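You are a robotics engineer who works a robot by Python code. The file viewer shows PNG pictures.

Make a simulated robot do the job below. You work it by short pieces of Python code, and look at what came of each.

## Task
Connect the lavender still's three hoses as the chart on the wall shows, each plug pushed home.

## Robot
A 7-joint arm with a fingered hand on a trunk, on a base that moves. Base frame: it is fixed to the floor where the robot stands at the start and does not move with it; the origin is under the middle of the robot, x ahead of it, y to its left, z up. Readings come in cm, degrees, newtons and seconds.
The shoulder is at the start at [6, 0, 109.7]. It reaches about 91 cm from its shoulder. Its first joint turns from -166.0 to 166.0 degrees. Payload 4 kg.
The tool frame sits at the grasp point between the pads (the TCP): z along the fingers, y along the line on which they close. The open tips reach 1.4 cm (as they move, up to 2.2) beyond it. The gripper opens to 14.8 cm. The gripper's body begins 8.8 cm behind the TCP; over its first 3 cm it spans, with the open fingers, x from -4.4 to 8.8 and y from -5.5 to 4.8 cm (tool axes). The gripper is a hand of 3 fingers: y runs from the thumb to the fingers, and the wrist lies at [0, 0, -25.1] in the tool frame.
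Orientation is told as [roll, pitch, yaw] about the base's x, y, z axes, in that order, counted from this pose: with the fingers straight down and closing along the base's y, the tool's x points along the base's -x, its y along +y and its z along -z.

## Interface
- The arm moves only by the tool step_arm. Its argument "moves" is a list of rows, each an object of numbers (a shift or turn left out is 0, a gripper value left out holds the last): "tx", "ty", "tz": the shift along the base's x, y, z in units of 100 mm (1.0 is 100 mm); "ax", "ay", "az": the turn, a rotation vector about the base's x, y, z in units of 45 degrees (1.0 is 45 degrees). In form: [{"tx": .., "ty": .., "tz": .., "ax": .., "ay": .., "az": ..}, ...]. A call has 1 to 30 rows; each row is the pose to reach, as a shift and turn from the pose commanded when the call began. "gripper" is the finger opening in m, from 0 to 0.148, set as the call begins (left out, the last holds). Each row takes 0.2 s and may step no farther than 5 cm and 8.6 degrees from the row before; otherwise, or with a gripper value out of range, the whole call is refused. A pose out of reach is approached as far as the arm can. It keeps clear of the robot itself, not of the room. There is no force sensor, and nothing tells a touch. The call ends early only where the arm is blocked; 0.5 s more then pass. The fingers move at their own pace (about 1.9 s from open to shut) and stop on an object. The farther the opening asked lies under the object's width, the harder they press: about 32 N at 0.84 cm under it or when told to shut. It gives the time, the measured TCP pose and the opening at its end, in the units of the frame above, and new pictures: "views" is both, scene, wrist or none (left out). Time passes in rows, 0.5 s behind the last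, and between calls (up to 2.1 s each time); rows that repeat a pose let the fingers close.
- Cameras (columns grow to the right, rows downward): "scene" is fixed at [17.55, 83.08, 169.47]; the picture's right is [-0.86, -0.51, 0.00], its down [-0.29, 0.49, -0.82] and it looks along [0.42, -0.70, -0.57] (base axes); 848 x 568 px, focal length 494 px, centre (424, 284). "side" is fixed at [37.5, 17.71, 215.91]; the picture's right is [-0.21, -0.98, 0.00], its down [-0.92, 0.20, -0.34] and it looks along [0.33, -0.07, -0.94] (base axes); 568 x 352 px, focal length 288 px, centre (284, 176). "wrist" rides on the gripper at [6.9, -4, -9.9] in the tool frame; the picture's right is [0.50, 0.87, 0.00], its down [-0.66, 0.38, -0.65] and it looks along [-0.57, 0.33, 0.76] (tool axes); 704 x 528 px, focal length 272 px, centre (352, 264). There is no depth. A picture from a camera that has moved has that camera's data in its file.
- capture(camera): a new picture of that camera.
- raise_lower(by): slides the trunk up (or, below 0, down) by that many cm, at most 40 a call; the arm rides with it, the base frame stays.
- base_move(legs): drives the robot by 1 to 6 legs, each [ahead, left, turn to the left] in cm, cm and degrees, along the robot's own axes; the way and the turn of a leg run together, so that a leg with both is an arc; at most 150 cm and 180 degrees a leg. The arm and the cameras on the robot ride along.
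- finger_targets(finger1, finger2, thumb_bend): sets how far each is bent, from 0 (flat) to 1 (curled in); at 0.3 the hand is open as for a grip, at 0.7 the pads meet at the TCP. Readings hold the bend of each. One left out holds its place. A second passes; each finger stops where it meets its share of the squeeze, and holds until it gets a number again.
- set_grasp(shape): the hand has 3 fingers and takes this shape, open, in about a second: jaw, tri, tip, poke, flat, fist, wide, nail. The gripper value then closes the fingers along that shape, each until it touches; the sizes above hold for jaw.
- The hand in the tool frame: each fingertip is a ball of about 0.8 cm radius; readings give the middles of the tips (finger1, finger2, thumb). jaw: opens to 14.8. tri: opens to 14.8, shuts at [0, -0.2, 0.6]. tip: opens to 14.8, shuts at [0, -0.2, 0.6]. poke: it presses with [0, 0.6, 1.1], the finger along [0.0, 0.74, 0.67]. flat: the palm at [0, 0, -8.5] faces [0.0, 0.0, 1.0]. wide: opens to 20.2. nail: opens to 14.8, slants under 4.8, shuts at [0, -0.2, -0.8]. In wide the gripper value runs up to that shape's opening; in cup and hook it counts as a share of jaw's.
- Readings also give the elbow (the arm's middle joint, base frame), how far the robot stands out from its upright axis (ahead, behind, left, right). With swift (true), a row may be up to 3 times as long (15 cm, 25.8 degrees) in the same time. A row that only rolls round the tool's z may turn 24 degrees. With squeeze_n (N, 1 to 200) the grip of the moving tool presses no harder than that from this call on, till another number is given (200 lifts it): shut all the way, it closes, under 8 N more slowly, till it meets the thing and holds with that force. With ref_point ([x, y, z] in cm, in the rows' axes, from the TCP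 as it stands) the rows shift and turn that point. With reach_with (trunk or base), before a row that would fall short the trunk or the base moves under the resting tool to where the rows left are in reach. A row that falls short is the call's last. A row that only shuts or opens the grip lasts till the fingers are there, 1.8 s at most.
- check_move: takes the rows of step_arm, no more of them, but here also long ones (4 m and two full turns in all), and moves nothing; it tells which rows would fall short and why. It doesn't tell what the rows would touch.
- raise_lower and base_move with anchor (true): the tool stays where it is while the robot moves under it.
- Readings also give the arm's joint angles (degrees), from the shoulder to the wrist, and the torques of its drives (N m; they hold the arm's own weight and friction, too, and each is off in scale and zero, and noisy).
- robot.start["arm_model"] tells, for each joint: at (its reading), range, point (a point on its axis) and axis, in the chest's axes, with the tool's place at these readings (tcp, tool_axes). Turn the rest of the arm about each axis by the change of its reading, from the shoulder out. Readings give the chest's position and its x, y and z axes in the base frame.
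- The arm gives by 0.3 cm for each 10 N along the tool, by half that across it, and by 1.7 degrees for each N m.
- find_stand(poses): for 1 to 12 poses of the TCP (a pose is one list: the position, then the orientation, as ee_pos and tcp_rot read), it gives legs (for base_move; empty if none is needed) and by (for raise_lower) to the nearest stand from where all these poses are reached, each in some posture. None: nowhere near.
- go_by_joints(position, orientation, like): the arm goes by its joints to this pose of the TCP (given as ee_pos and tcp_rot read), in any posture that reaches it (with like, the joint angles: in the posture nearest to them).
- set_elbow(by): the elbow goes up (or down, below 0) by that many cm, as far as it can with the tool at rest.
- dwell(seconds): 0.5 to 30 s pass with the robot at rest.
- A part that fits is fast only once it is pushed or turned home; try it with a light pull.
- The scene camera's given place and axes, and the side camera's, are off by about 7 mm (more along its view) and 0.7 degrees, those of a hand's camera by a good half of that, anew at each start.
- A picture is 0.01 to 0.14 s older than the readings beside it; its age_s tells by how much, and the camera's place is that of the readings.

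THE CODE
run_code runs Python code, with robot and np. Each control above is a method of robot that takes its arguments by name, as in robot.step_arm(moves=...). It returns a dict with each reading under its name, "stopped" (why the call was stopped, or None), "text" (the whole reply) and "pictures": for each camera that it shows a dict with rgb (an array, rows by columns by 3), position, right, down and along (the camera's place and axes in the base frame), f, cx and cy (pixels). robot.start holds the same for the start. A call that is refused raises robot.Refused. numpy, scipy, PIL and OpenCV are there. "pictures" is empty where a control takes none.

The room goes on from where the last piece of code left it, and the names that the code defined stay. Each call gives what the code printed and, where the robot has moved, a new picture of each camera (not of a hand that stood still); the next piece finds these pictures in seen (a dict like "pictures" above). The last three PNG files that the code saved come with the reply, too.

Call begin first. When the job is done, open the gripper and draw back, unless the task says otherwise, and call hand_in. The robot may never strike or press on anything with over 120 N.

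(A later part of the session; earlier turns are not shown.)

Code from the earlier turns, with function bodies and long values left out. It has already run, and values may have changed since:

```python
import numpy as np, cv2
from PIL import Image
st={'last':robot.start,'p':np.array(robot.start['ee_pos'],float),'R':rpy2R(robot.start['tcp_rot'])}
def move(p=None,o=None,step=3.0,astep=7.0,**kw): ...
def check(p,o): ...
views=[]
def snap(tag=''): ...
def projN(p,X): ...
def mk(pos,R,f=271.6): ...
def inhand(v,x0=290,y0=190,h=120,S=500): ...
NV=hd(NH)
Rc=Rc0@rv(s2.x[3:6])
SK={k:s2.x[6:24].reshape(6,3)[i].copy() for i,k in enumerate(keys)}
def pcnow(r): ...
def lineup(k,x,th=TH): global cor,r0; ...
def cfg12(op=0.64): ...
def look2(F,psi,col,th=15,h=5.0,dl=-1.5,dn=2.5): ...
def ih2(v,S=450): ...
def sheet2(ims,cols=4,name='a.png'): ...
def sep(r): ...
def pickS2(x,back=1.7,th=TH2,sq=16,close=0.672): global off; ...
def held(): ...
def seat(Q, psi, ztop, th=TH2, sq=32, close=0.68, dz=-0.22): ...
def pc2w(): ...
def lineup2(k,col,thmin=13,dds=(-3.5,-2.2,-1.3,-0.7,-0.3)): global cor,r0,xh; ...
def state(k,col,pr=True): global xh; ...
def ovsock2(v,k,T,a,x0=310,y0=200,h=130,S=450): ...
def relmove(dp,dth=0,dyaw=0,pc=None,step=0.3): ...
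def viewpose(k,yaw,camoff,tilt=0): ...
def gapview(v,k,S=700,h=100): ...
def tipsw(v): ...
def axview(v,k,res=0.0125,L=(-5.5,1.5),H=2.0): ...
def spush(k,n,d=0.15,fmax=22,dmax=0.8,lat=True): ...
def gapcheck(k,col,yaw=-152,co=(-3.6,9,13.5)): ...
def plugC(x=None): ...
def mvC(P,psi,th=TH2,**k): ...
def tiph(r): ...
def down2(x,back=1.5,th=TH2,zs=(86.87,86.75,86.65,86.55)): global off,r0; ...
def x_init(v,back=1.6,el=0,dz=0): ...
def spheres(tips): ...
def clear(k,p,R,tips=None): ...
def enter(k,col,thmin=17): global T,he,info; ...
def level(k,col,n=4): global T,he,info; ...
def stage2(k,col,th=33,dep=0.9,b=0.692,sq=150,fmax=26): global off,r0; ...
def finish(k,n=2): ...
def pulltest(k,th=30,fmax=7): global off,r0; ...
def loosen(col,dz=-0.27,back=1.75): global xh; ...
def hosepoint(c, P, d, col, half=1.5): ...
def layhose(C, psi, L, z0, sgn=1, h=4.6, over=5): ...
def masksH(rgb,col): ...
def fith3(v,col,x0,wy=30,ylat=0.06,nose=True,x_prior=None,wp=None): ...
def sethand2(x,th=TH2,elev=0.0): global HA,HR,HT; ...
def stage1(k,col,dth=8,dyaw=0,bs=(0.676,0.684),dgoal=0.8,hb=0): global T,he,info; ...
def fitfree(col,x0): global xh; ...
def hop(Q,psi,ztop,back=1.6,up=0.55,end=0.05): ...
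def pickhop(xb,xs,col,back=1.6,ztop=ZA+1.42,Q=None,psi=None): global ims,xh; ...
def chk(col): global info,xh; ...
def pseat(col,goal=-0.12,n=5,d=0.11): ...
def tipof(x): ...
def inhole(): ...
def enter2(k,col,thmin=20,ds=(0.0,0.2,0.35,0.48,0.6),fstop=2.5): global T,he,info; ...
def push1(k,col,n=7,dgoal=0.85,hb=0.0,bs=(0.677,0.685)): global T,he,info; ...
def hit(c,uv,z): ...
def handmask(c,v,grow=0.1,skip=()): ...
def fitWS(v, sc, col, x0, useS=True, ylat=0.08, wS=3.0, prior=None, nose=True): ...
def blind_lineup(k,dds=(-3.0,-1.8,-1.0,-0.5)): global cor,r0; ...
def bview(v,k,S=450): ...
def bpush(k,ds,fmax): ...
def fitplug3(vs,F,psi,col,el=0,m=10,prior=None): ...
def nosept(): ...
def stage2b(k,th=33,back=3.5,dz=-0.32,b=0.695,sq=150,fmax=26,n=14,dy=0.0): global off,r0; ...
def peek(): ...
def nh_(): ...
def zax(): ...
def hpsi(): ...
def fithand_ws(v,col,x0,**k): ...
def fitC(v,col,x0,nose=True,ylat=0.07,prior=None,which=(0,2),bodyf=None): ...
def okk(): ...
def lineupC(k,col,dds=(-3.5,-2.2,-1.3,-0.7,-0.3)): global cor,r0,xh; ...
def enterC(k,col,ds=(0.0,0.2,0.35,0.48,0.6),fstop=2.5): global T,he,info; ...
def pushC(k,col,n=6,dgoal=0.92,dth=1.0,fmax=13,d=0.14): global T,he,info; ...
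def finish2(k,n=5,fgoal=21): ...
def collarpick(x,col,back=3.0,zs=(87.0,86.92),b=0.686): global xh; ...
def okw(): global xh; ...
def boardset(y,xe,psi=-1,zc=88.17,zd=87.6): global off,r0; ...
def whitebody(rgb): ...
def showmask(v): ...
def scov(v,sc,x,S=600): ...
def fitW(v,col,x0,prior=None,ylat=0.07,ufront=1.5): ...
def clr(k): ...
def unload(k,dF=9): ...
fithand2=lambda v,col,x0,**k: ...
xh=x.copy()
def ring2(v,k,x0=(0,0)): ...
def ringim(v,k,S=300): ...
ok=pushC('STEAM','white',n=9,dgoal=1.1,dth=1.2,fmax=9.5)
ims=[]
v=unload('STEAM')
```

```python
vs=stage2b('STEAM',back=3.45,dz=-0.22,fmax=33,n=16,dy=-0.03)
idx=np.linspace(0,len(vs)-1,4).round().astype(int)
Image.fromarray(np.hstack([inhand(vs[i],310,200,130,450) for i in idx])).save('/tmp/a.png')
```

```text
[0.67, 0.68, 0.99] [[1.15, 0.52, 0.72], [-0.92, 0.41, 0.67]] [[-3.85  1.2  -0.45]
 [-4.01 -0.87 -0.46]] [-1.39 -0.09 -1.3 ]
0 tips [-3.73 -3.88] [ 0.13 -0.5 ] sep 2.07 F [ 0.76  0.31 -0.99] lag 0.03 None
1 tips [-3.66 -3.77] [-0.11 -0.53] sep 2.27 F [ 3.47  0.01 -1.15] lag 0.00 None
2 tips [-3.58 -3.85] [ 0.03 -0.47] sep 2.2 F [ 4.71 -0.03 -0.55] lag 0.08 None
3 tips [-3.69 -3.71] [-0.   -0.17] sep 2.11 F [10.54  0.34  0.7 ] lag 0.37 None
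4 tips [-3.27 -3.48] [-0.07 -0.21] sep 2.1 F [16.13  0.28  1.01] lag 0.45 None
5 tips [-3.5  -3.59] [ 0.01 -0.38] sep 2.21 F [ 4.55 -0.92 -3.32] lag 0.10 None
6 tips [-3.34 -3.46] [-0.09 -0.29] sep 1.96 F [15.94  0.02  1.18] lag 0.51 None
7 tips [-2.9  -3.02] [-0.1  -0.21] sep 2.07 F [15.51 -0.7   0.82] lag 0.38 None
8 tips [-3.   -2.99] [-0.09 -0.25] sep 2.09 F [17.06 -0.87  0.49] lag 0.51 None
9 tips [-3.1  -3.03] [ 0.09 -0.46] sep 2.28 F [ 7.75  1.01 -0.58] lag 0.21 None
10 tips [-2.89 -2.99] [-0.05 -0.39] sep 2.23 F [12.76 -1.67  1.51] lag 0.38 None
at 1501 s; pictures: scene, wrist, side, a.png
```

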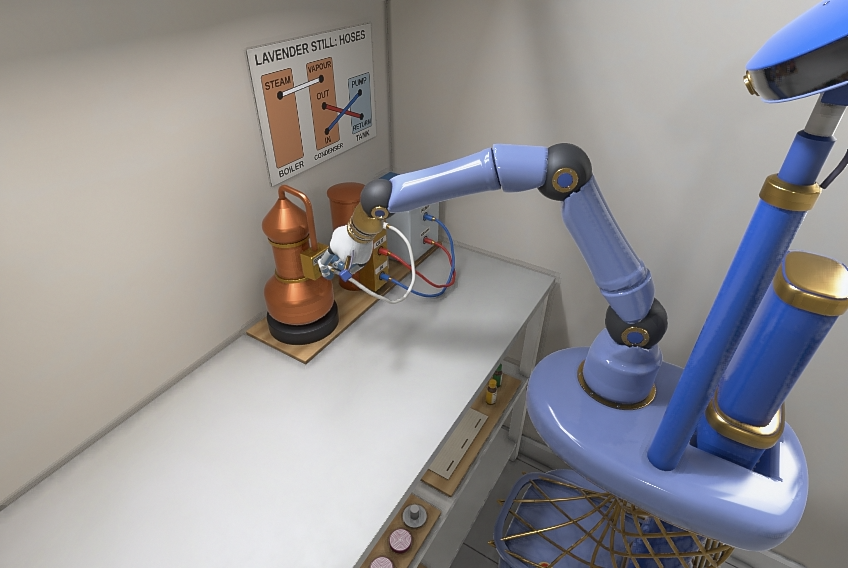

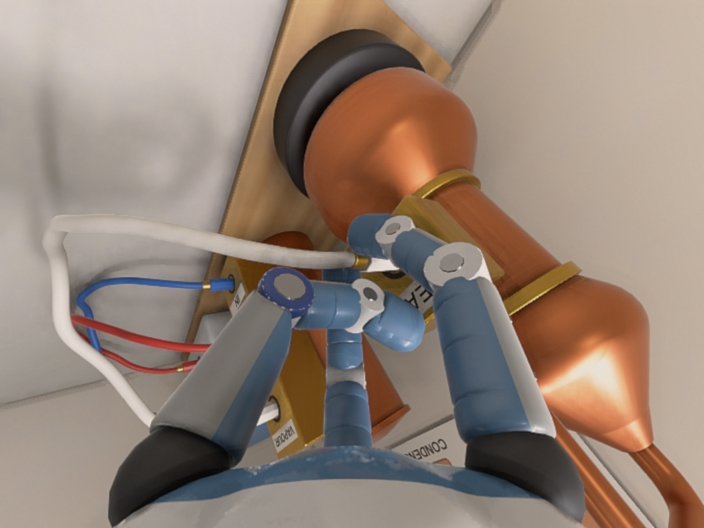

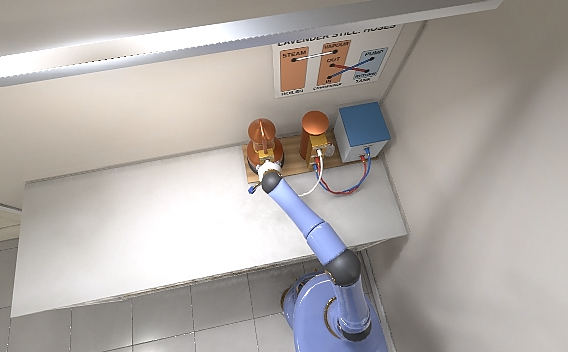

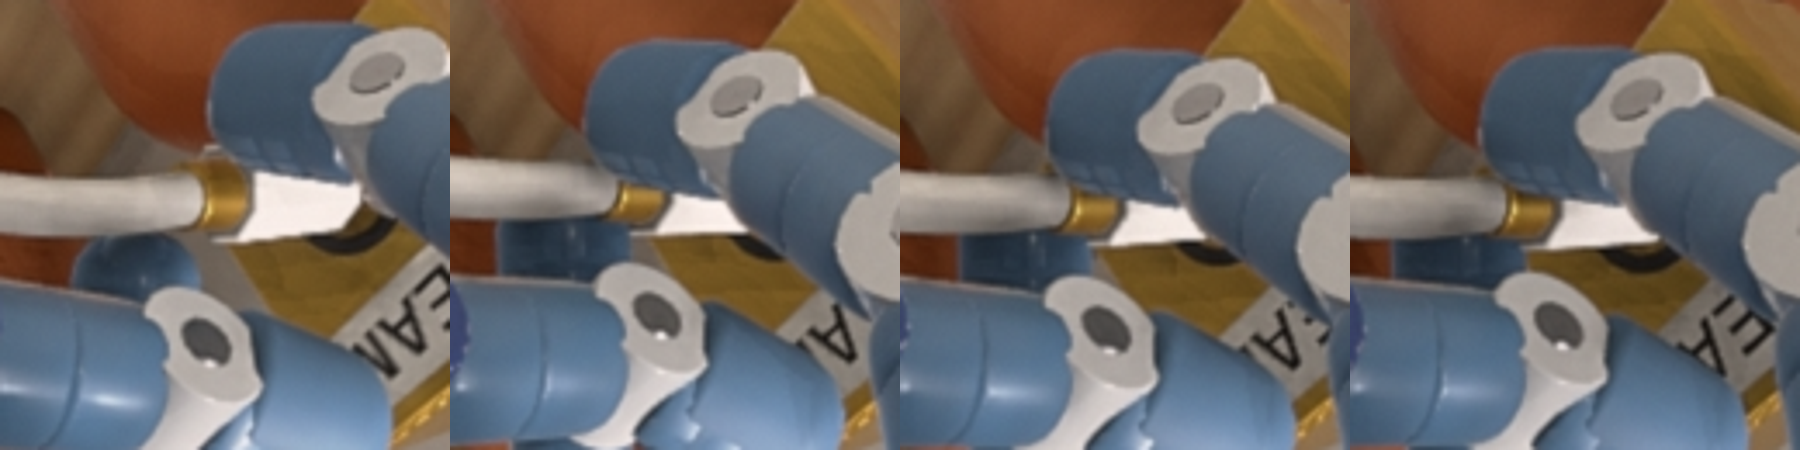

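```python
finish2('STEAM',n=4,fgoal=20)
print(st['last']['fingertips'])
r=move(st['p']-NV*0.8+[0,0,0.9],step=0.5);v1=snap()
r=move(st['p']-NV*2+[0,0,3],step=1);v2=snap()
Image.fromarray(np.hstack([inhand(v1,310,200,130,500),ringim(v2,'STEAM',500)])).save('/tmp/a.png')
p,R,uv=viewpose('STEAM',-152,(-3.6,9,13.5));print(p,uv,SK)
```

```text
0 tips [-2.8  -2.94] [ 0.03 -0.35] sep 2.03 F [19.63 -1.03  1.28] lag 0.60 None [(1, 1.71, 2.3)]
1 tips [-2.95 -3.05] [-0.06 -0.43] sep 2.0 F [16.57  2.13 -1.81] lag 0.58 None [(1, 1.83, 2.2)]
2 tips [-2.92 -2.92] [ 0.04 -0.46] sep 2.07 F [23.37  2.26 -1.27] lag 0.80 None [(1, 1.84, 2.4)]
3 [ 3.12 -0.78 -1.21]
[[1.92, 1.11, 0.69], [-1.92, 1.02, 0.62], [0.05, 2.7, -3.1]]
[ 75.06  17.06 110.92] [[502.36 175.26]
 [438.94 206.4 ]] {'VAP': array([ 82.85,  -6.44, 108.57]), 'OUT': array([ 82.85,  -6.44, 100.56]), 'IN': array([82.84, -6.45, 92.56]), 'PUMP': array([ 82.49, -28.97, 100.55]), 'RET': array([ 82.47, -28.95,  92.56]), 'STEAM': array([ 83.17,  15.11, 107.62])}
at 1508 s; pictures: scene, wrist, side, a.png
```

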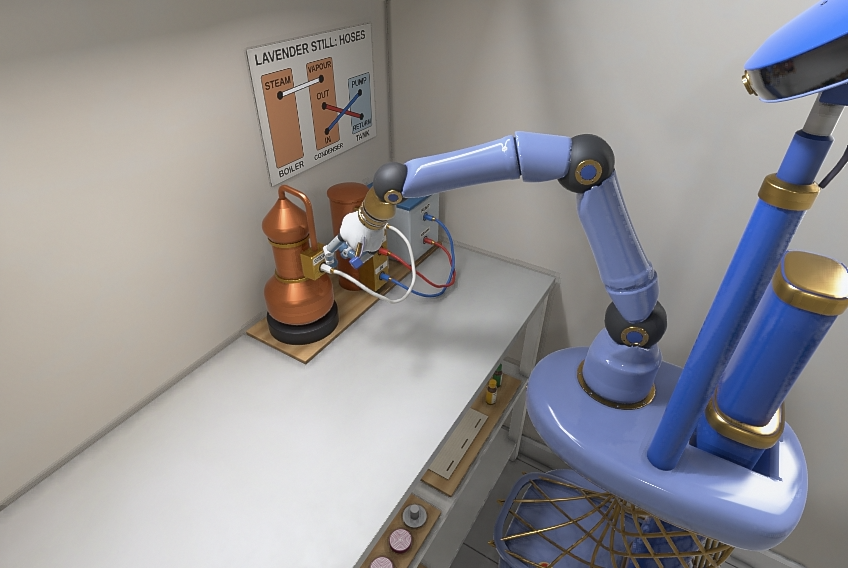

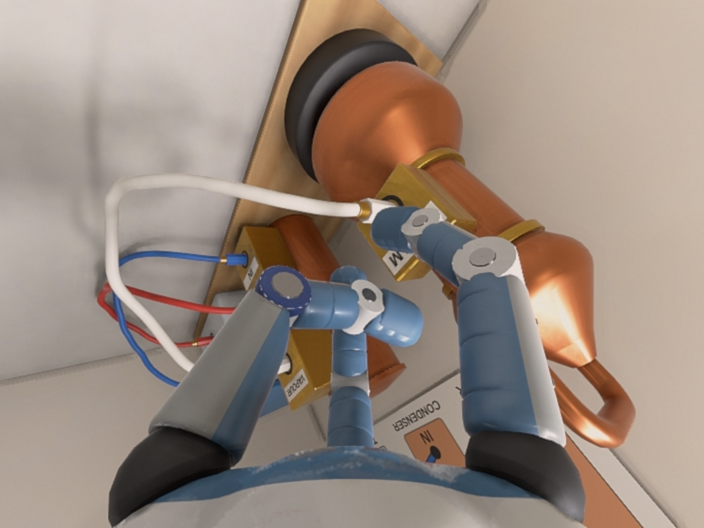

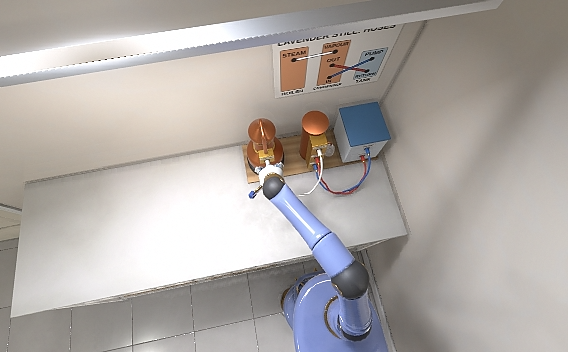

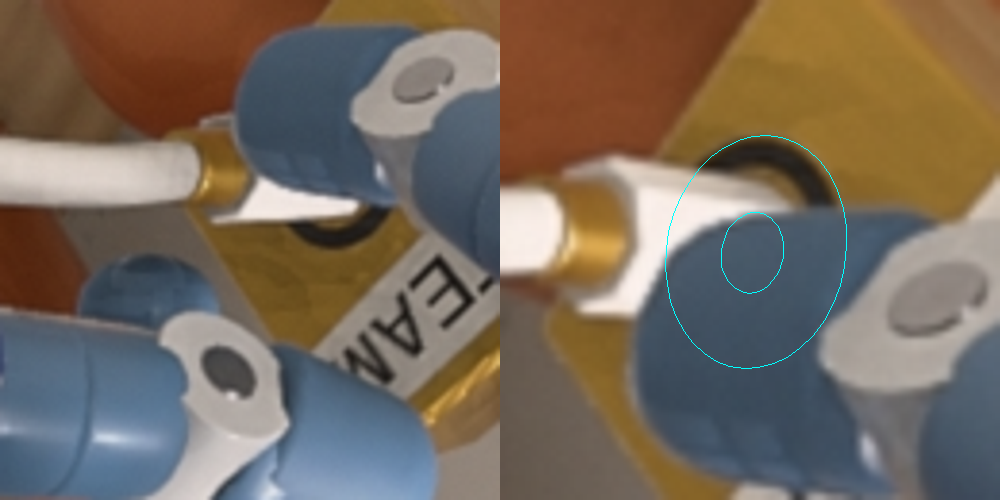

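```python
r=move(np.array([74.0,16.5,113.0]),st['R'],step=1.5)
v2,im=gapcheck('STEAM','white')
Image.fromarray(np.hstack([cv2.resize(axview(v2,'STEAM'),(980,560)),im])).save('/tmp/a.png')
```

```text
at 1513 s; pictures: scene, wrist, side, a.png
```

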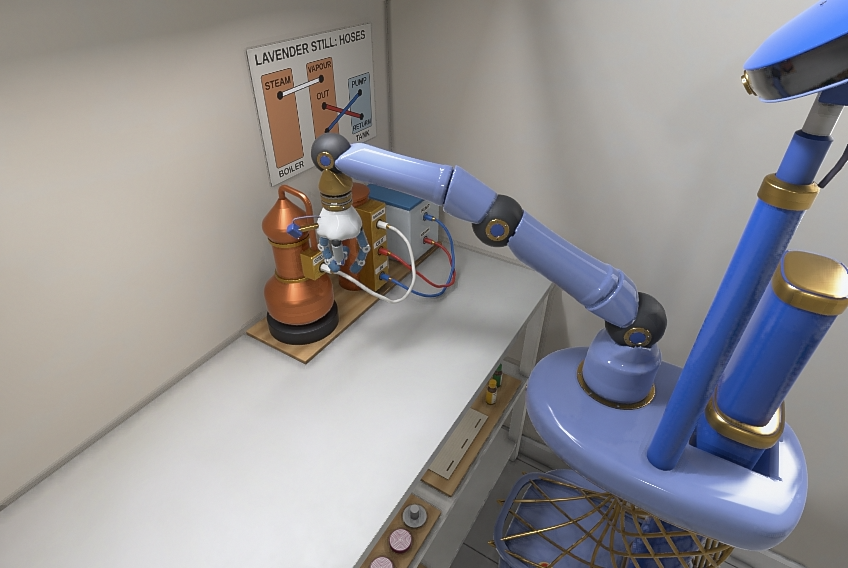

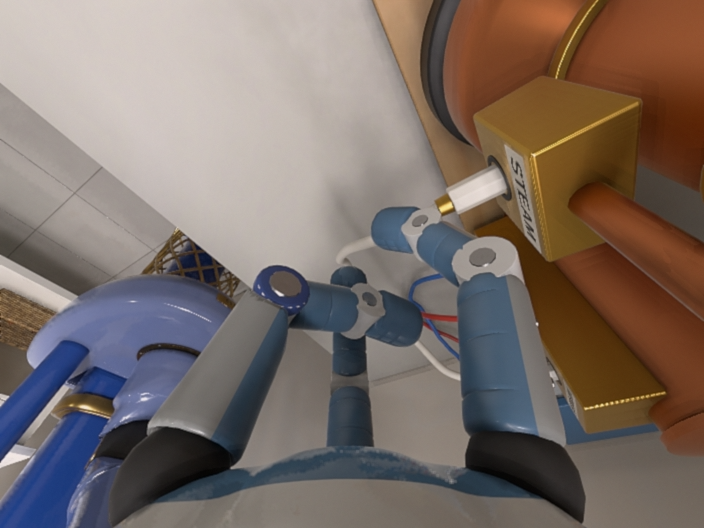

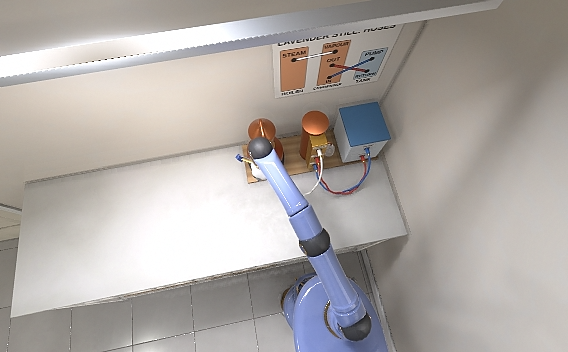

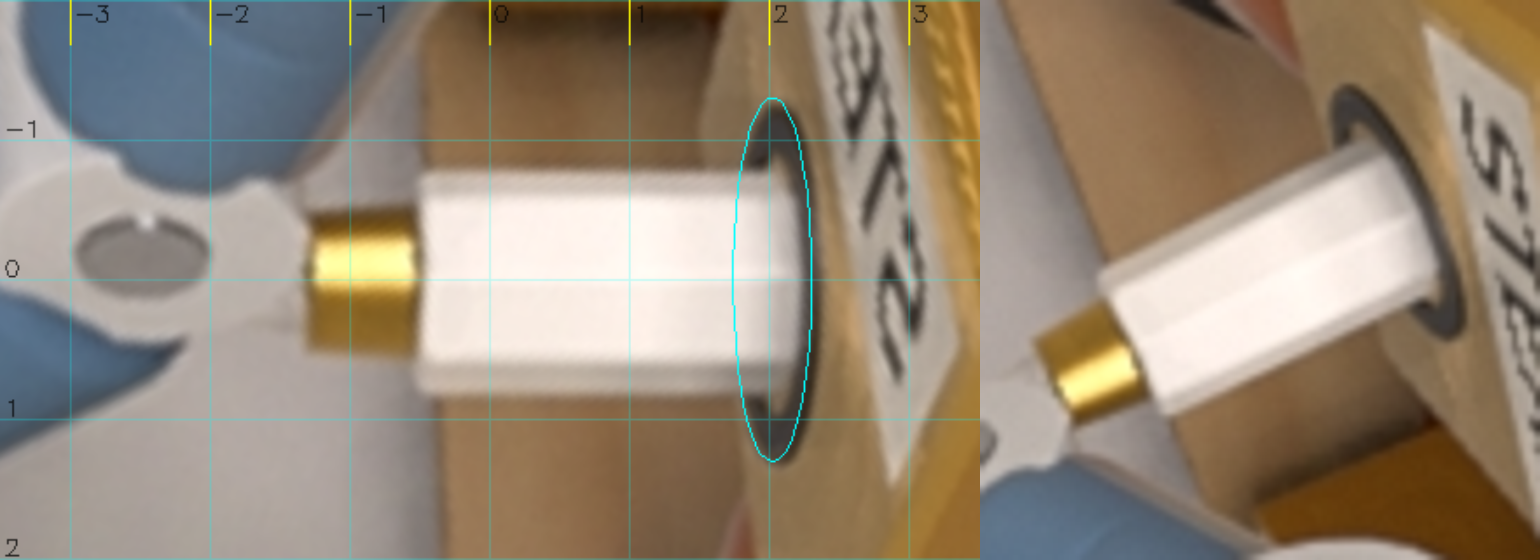

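```python
R=st['R'].copy()
r=move(st['p']+[-2,0,3],R,step=1.5)
p,R,uv=viewpose('VAP',-152,(-3.6,9,13.5))
r=move(p+[-2,0,2.5],R,step=2);r=move(p,R,step=1);vv=snap()
print(p,uv,r['stopped'])
for yaw in (-152,-170,-185,-200):
  for co in [(-3.6,9,14.5),(-4.5,12,14.5),(-5,6,14.5)]:
    p_,R_,_=viewpose('VAP',yaw,co);c=mk(SK['VAP']+np.array(co),R_@Rc)
    print(yaw,co,p_,[projN(c,(SK[q]-NV*1.2)[None])[0].round().tolist() for q in('VAP','OUT','IN')])
Image.fromarray(cv2.resize(axview(vv,'VAP'),(980,560))).save('/tmp/a.png')
```

```text
[ 74.74  -4.49 111.87] [[502.36 175.26]
 [438.94 206.4 ]] None
-152 (-3.6, 9, 14.5) [ 74.74  -4.49 112.87] [[472.0, 179.0], [437.0, 136.0], [417.0, 113.0]]
-152 (-4.5, 12, 14.5) [ 73.84  -1.49 112.87] [[501.0, 211.0], [460.0, 162.0], [437.0, 134.0]]
-152 (-5, 6, 14.5) [ 73.34  -7.49 112.87] [[483.0, 113.0], [441.0, 86.0], [418.0, 73.0]]
-170 (-3.6, 9, 14.5) [ 72.78  -2.75 112.87] [[519.0, 132.0], [466.0, 101.0], [439.0, 84.0]]
-170 (-4.5, 12, 14.5) [ 71.88   0.25 112.87] [[564.0, 157.0], [500.0, 119.0], [465.0, 99.0]]
-170 (-5, 6, 14.5) [ 71.38  -5.75 112.87] [[514.0, 57.0], [457.0, 48.0], [430.0, 43.0]]
-185 (-3.6, 9, 14.5) [ 71.63  -0.89 112.87] [[556.0, 76.0], [487.0, 61.0], [452.0, 53.0]]
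-185 (-4.5, 12, 14.5) [ 70.73   2.11 112.87] [[619.0, 88.0], [530.0, 69.0], [485.0, 59.0]]
-185 (-5, 6, 14.5) [ 70.23  -3.89 112.87] [[532.0, -4.0], [465.0, 9.0], [434.0, 14.0]]
-200 (-3.6, 9, 14.5) [ 70.99   1.2  112.87] [[589.0, 0.0], [501.0, 11.0], [460.0, 16.0]]
-200 (-4.5, 12, 14.5) [ 70.09   4.2  112.87] [[677.0, -14.0], [555.0, 2.0], [499.0, 10.0]]
-200 (-5, 6, 14.5) [ 69.59  -1.8  112.87] [[541.0, -77.0], [465.0, -35.0], [432.0, -16.0]]
at 1518 s; pictures: scene, wrist, side, a.png
```

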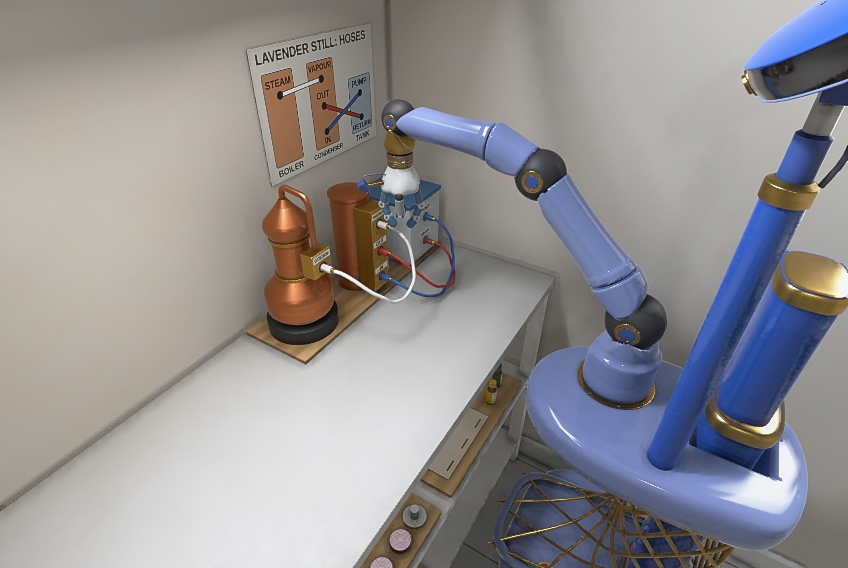

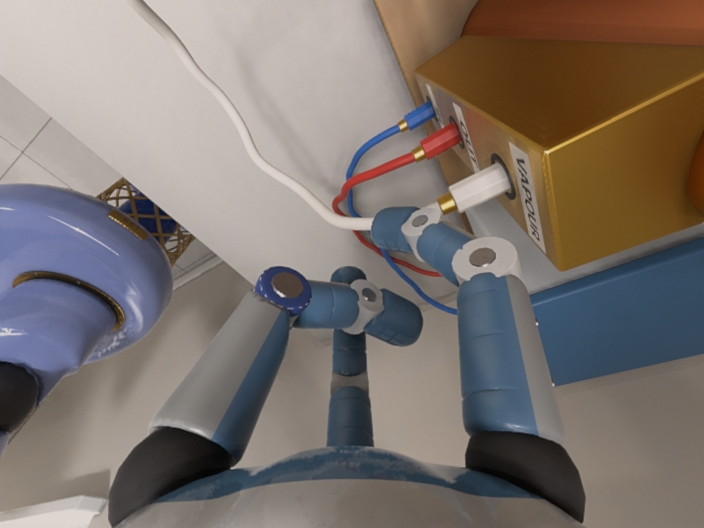

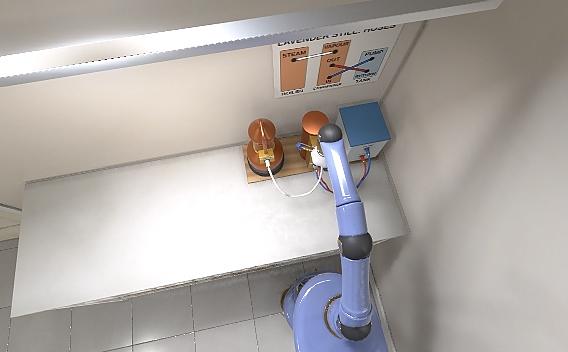

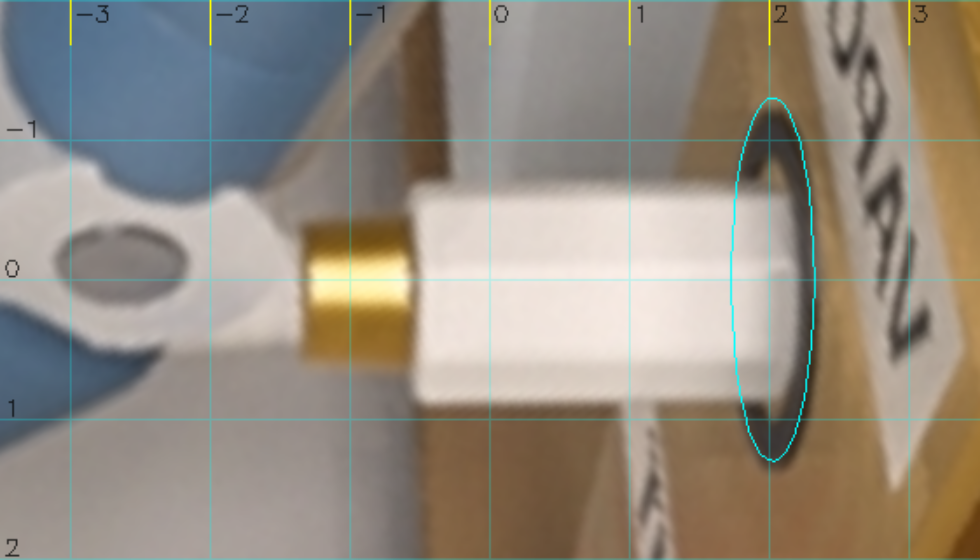

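```python
A=[cv2.resize(axview(vv,q),(700,400)) for q in ('OUT','IN')]
r=move(st['p']+[-2,0,2],st['R'],step=1.5)
p,R,uv=viewpose('PUMP',-152,(-3.8,9,15));print(p,check(p,R))
r=move(np.array([p[0]-2,p[1],113.5]),R,step=2);r=move(p+[-2,0,0],R,step=1.5);r=move(p,R,step=1);vp=snap();print(r['stopped'])
B=[cv2.resize(axview(vp,q),(700,400)) for q in ('PUMP','RET')]
Image.fromarray(np.vstack([np.hstack(A),np.hstack(B)])).save('/tmp/a.png')
```

```text
[ 74.18 -27.02 105.34] every row is in reach
fingertips at the last pose, as now bent (base frame): [[76.3, -26.9, 104.8], [73.1, -28.6, 104.8], [75.5, -29.2, 108.5]]
None
at 1525 s; pictures: scene, wrist, side, a.png
```

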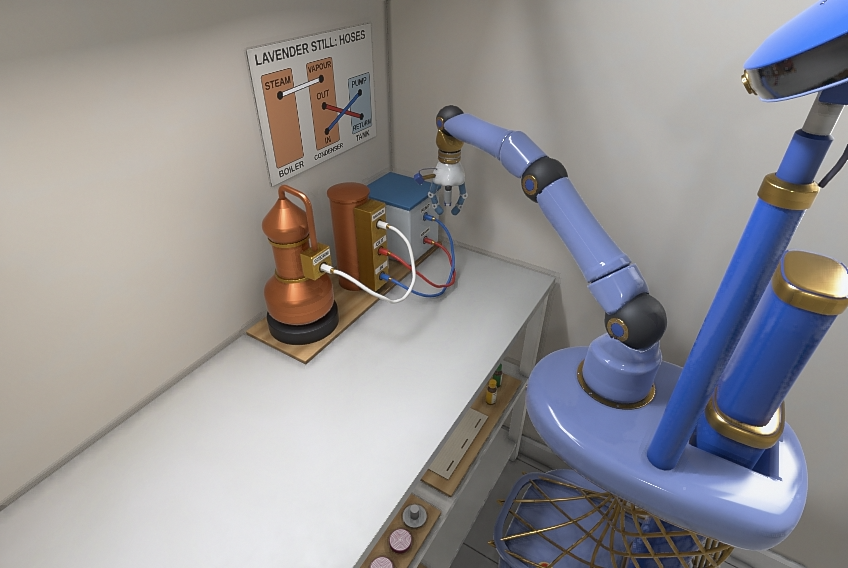

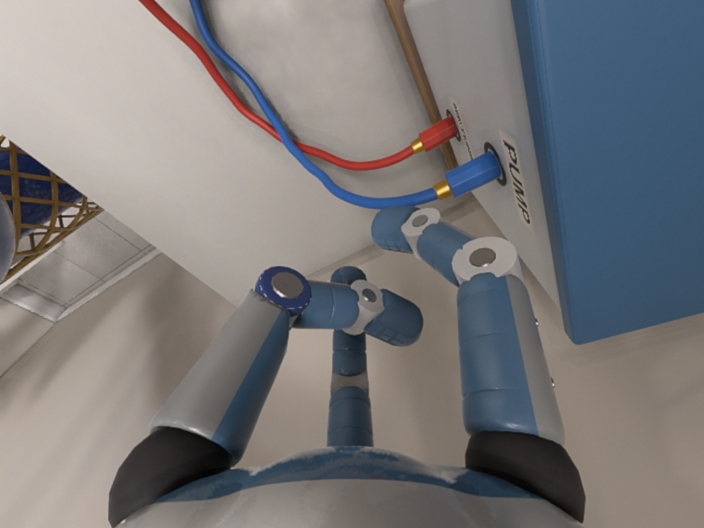

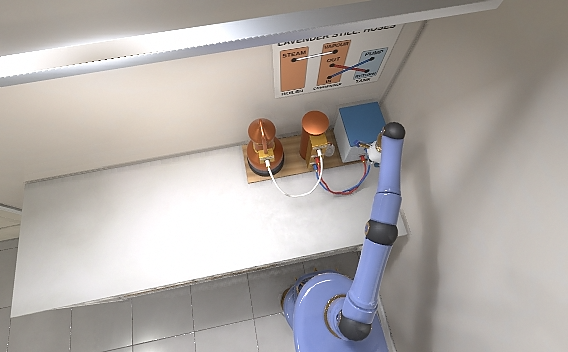

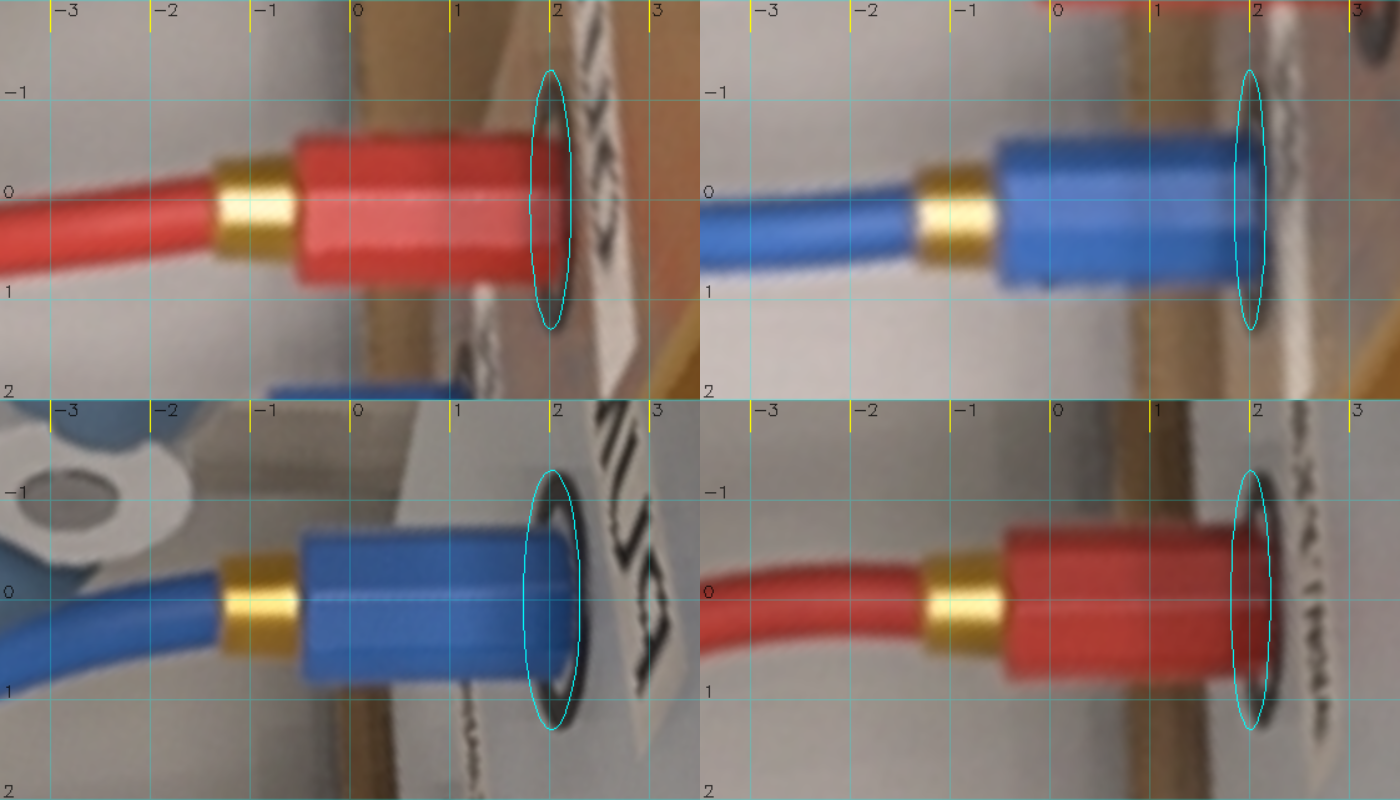

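```python
r=move(st['p']+[-4,0,9],st['R'],step=2)
r=move(np.array([55,-18,118.]),(0,0,-100),step=3)
r=robot.set_grasp(shape='jaw');st['last']=r
r=robot.step_arm(moves=[{'tx':0}]*3,gripper=0.148);st['last']=r;print(r['ee_pos'],r['gripper_width'],r['stopped'])
r=robot.dwell(seconds=5)
s=robot.capture(camera='scene')['pictures']['scene']['rgb'];s0=robot.start['pictures']['scene']['rgb']
d=robot.capture(camera='side')['pictures']['side']['rgb']
cr=lambda a,b,S:np.array(Image.fromarray(a).crop(b).resize(S,Image.BICUBIC))
Image.fromarray(np.hstack([cr(s0,(230,10,560,380),(792,888)),cr(s,(230,10,560,380),(792,888))])).save('/tmp/a.png')
if 'side' in robot.start['pictures']:
    d0=robot.start['pictures']['side']['rgb']
    Image.fromarray(np.hstack([cr(d0,(230,90,420,240),(760,600)),cr(d,(230,90,420,240),(760,600))])).save('/tmp/b.png')
```

```text
[54.97, -17.91, 118.01] 14.63 None
at 1535 s; pictures: scene, wrist, side, a.png, b.png
```

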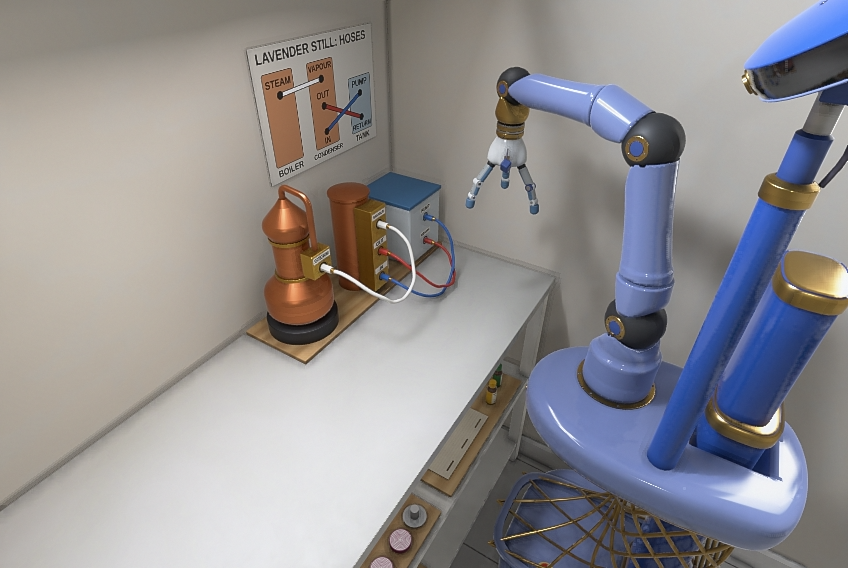

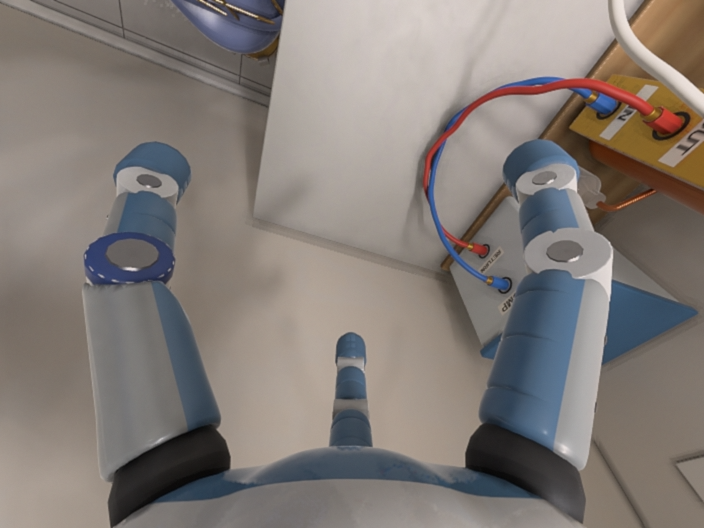

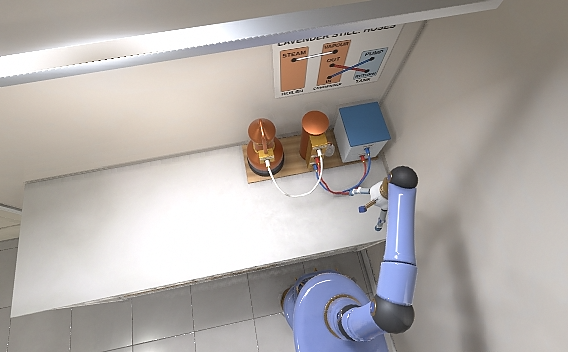

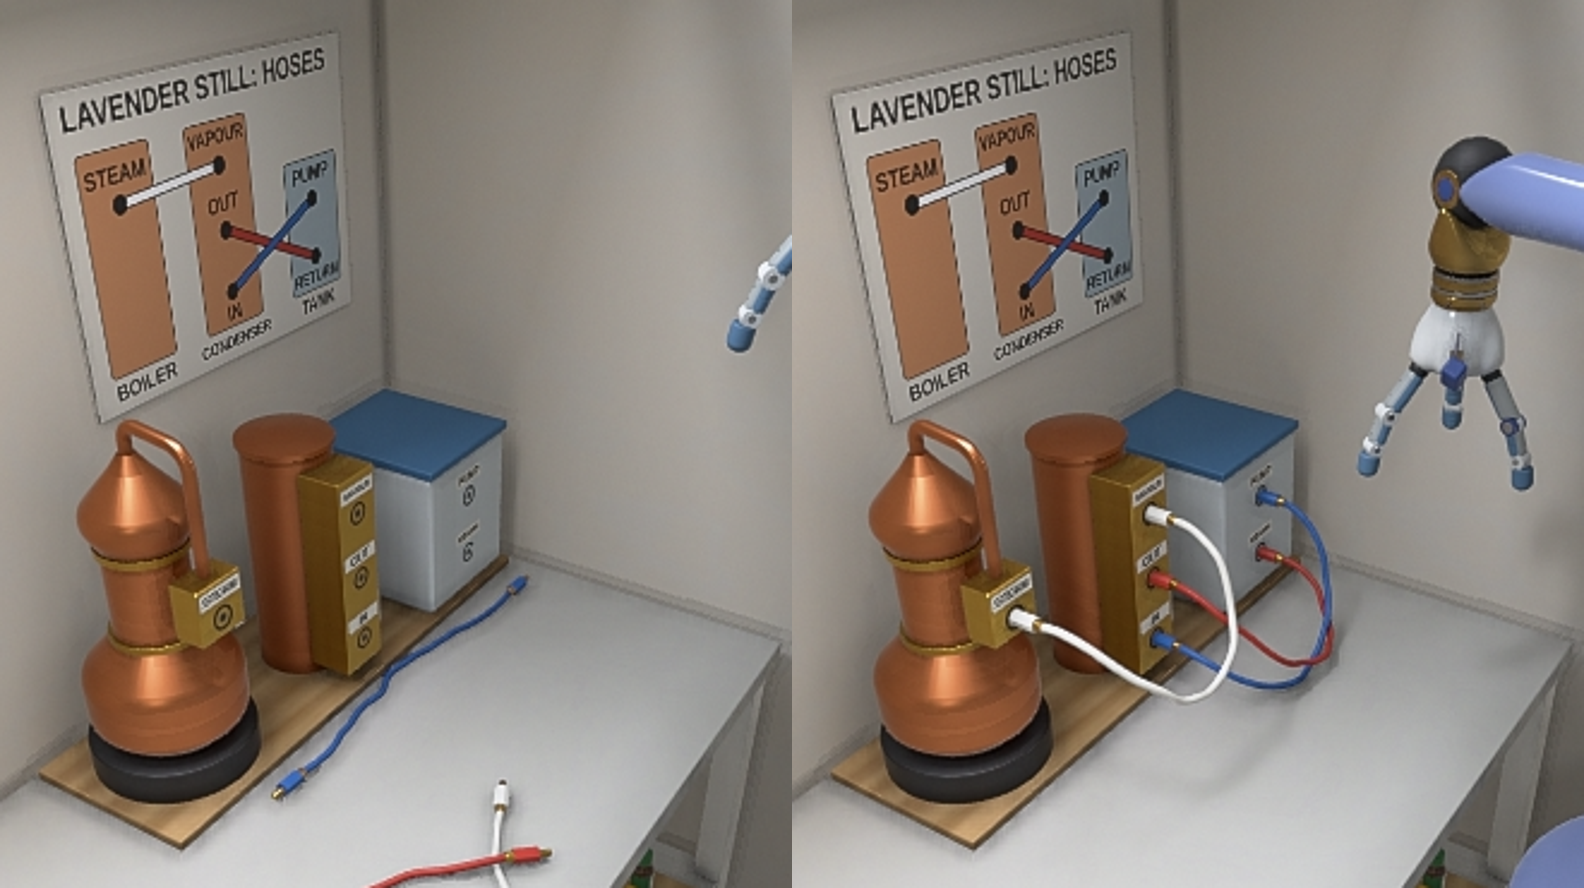

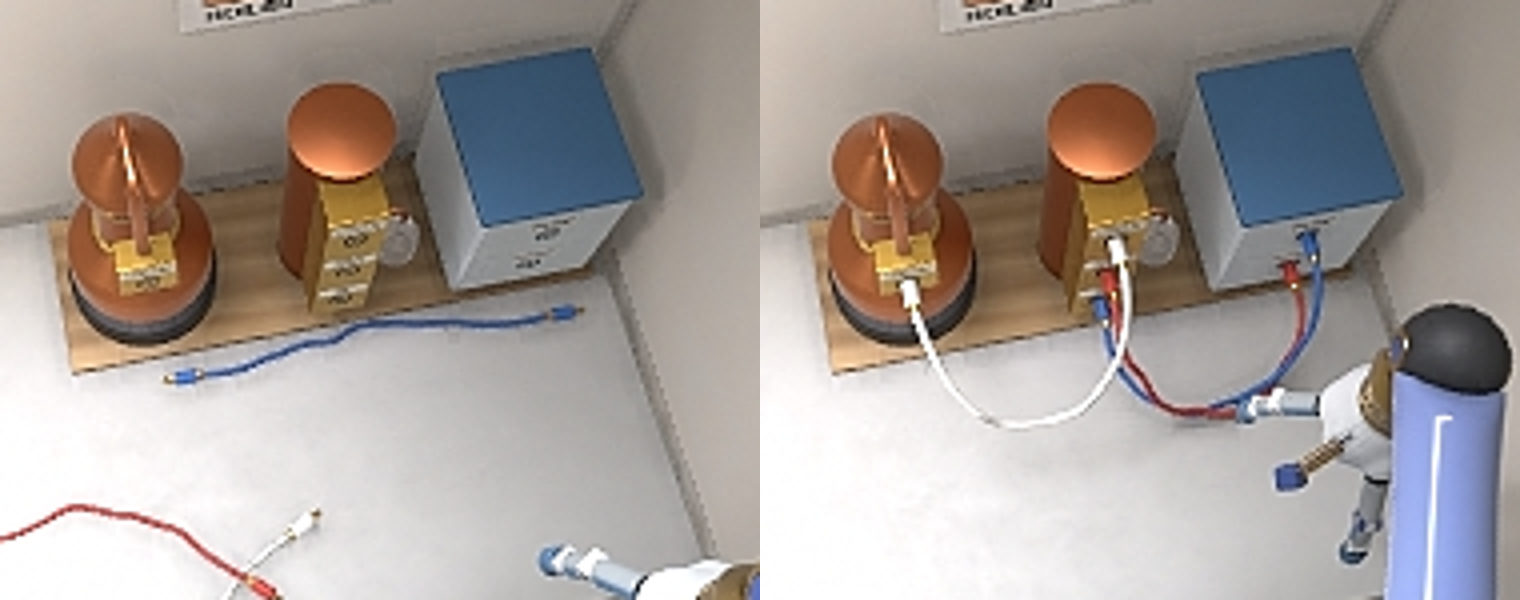

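Request:
hand_in()

```text
Handed in.
```

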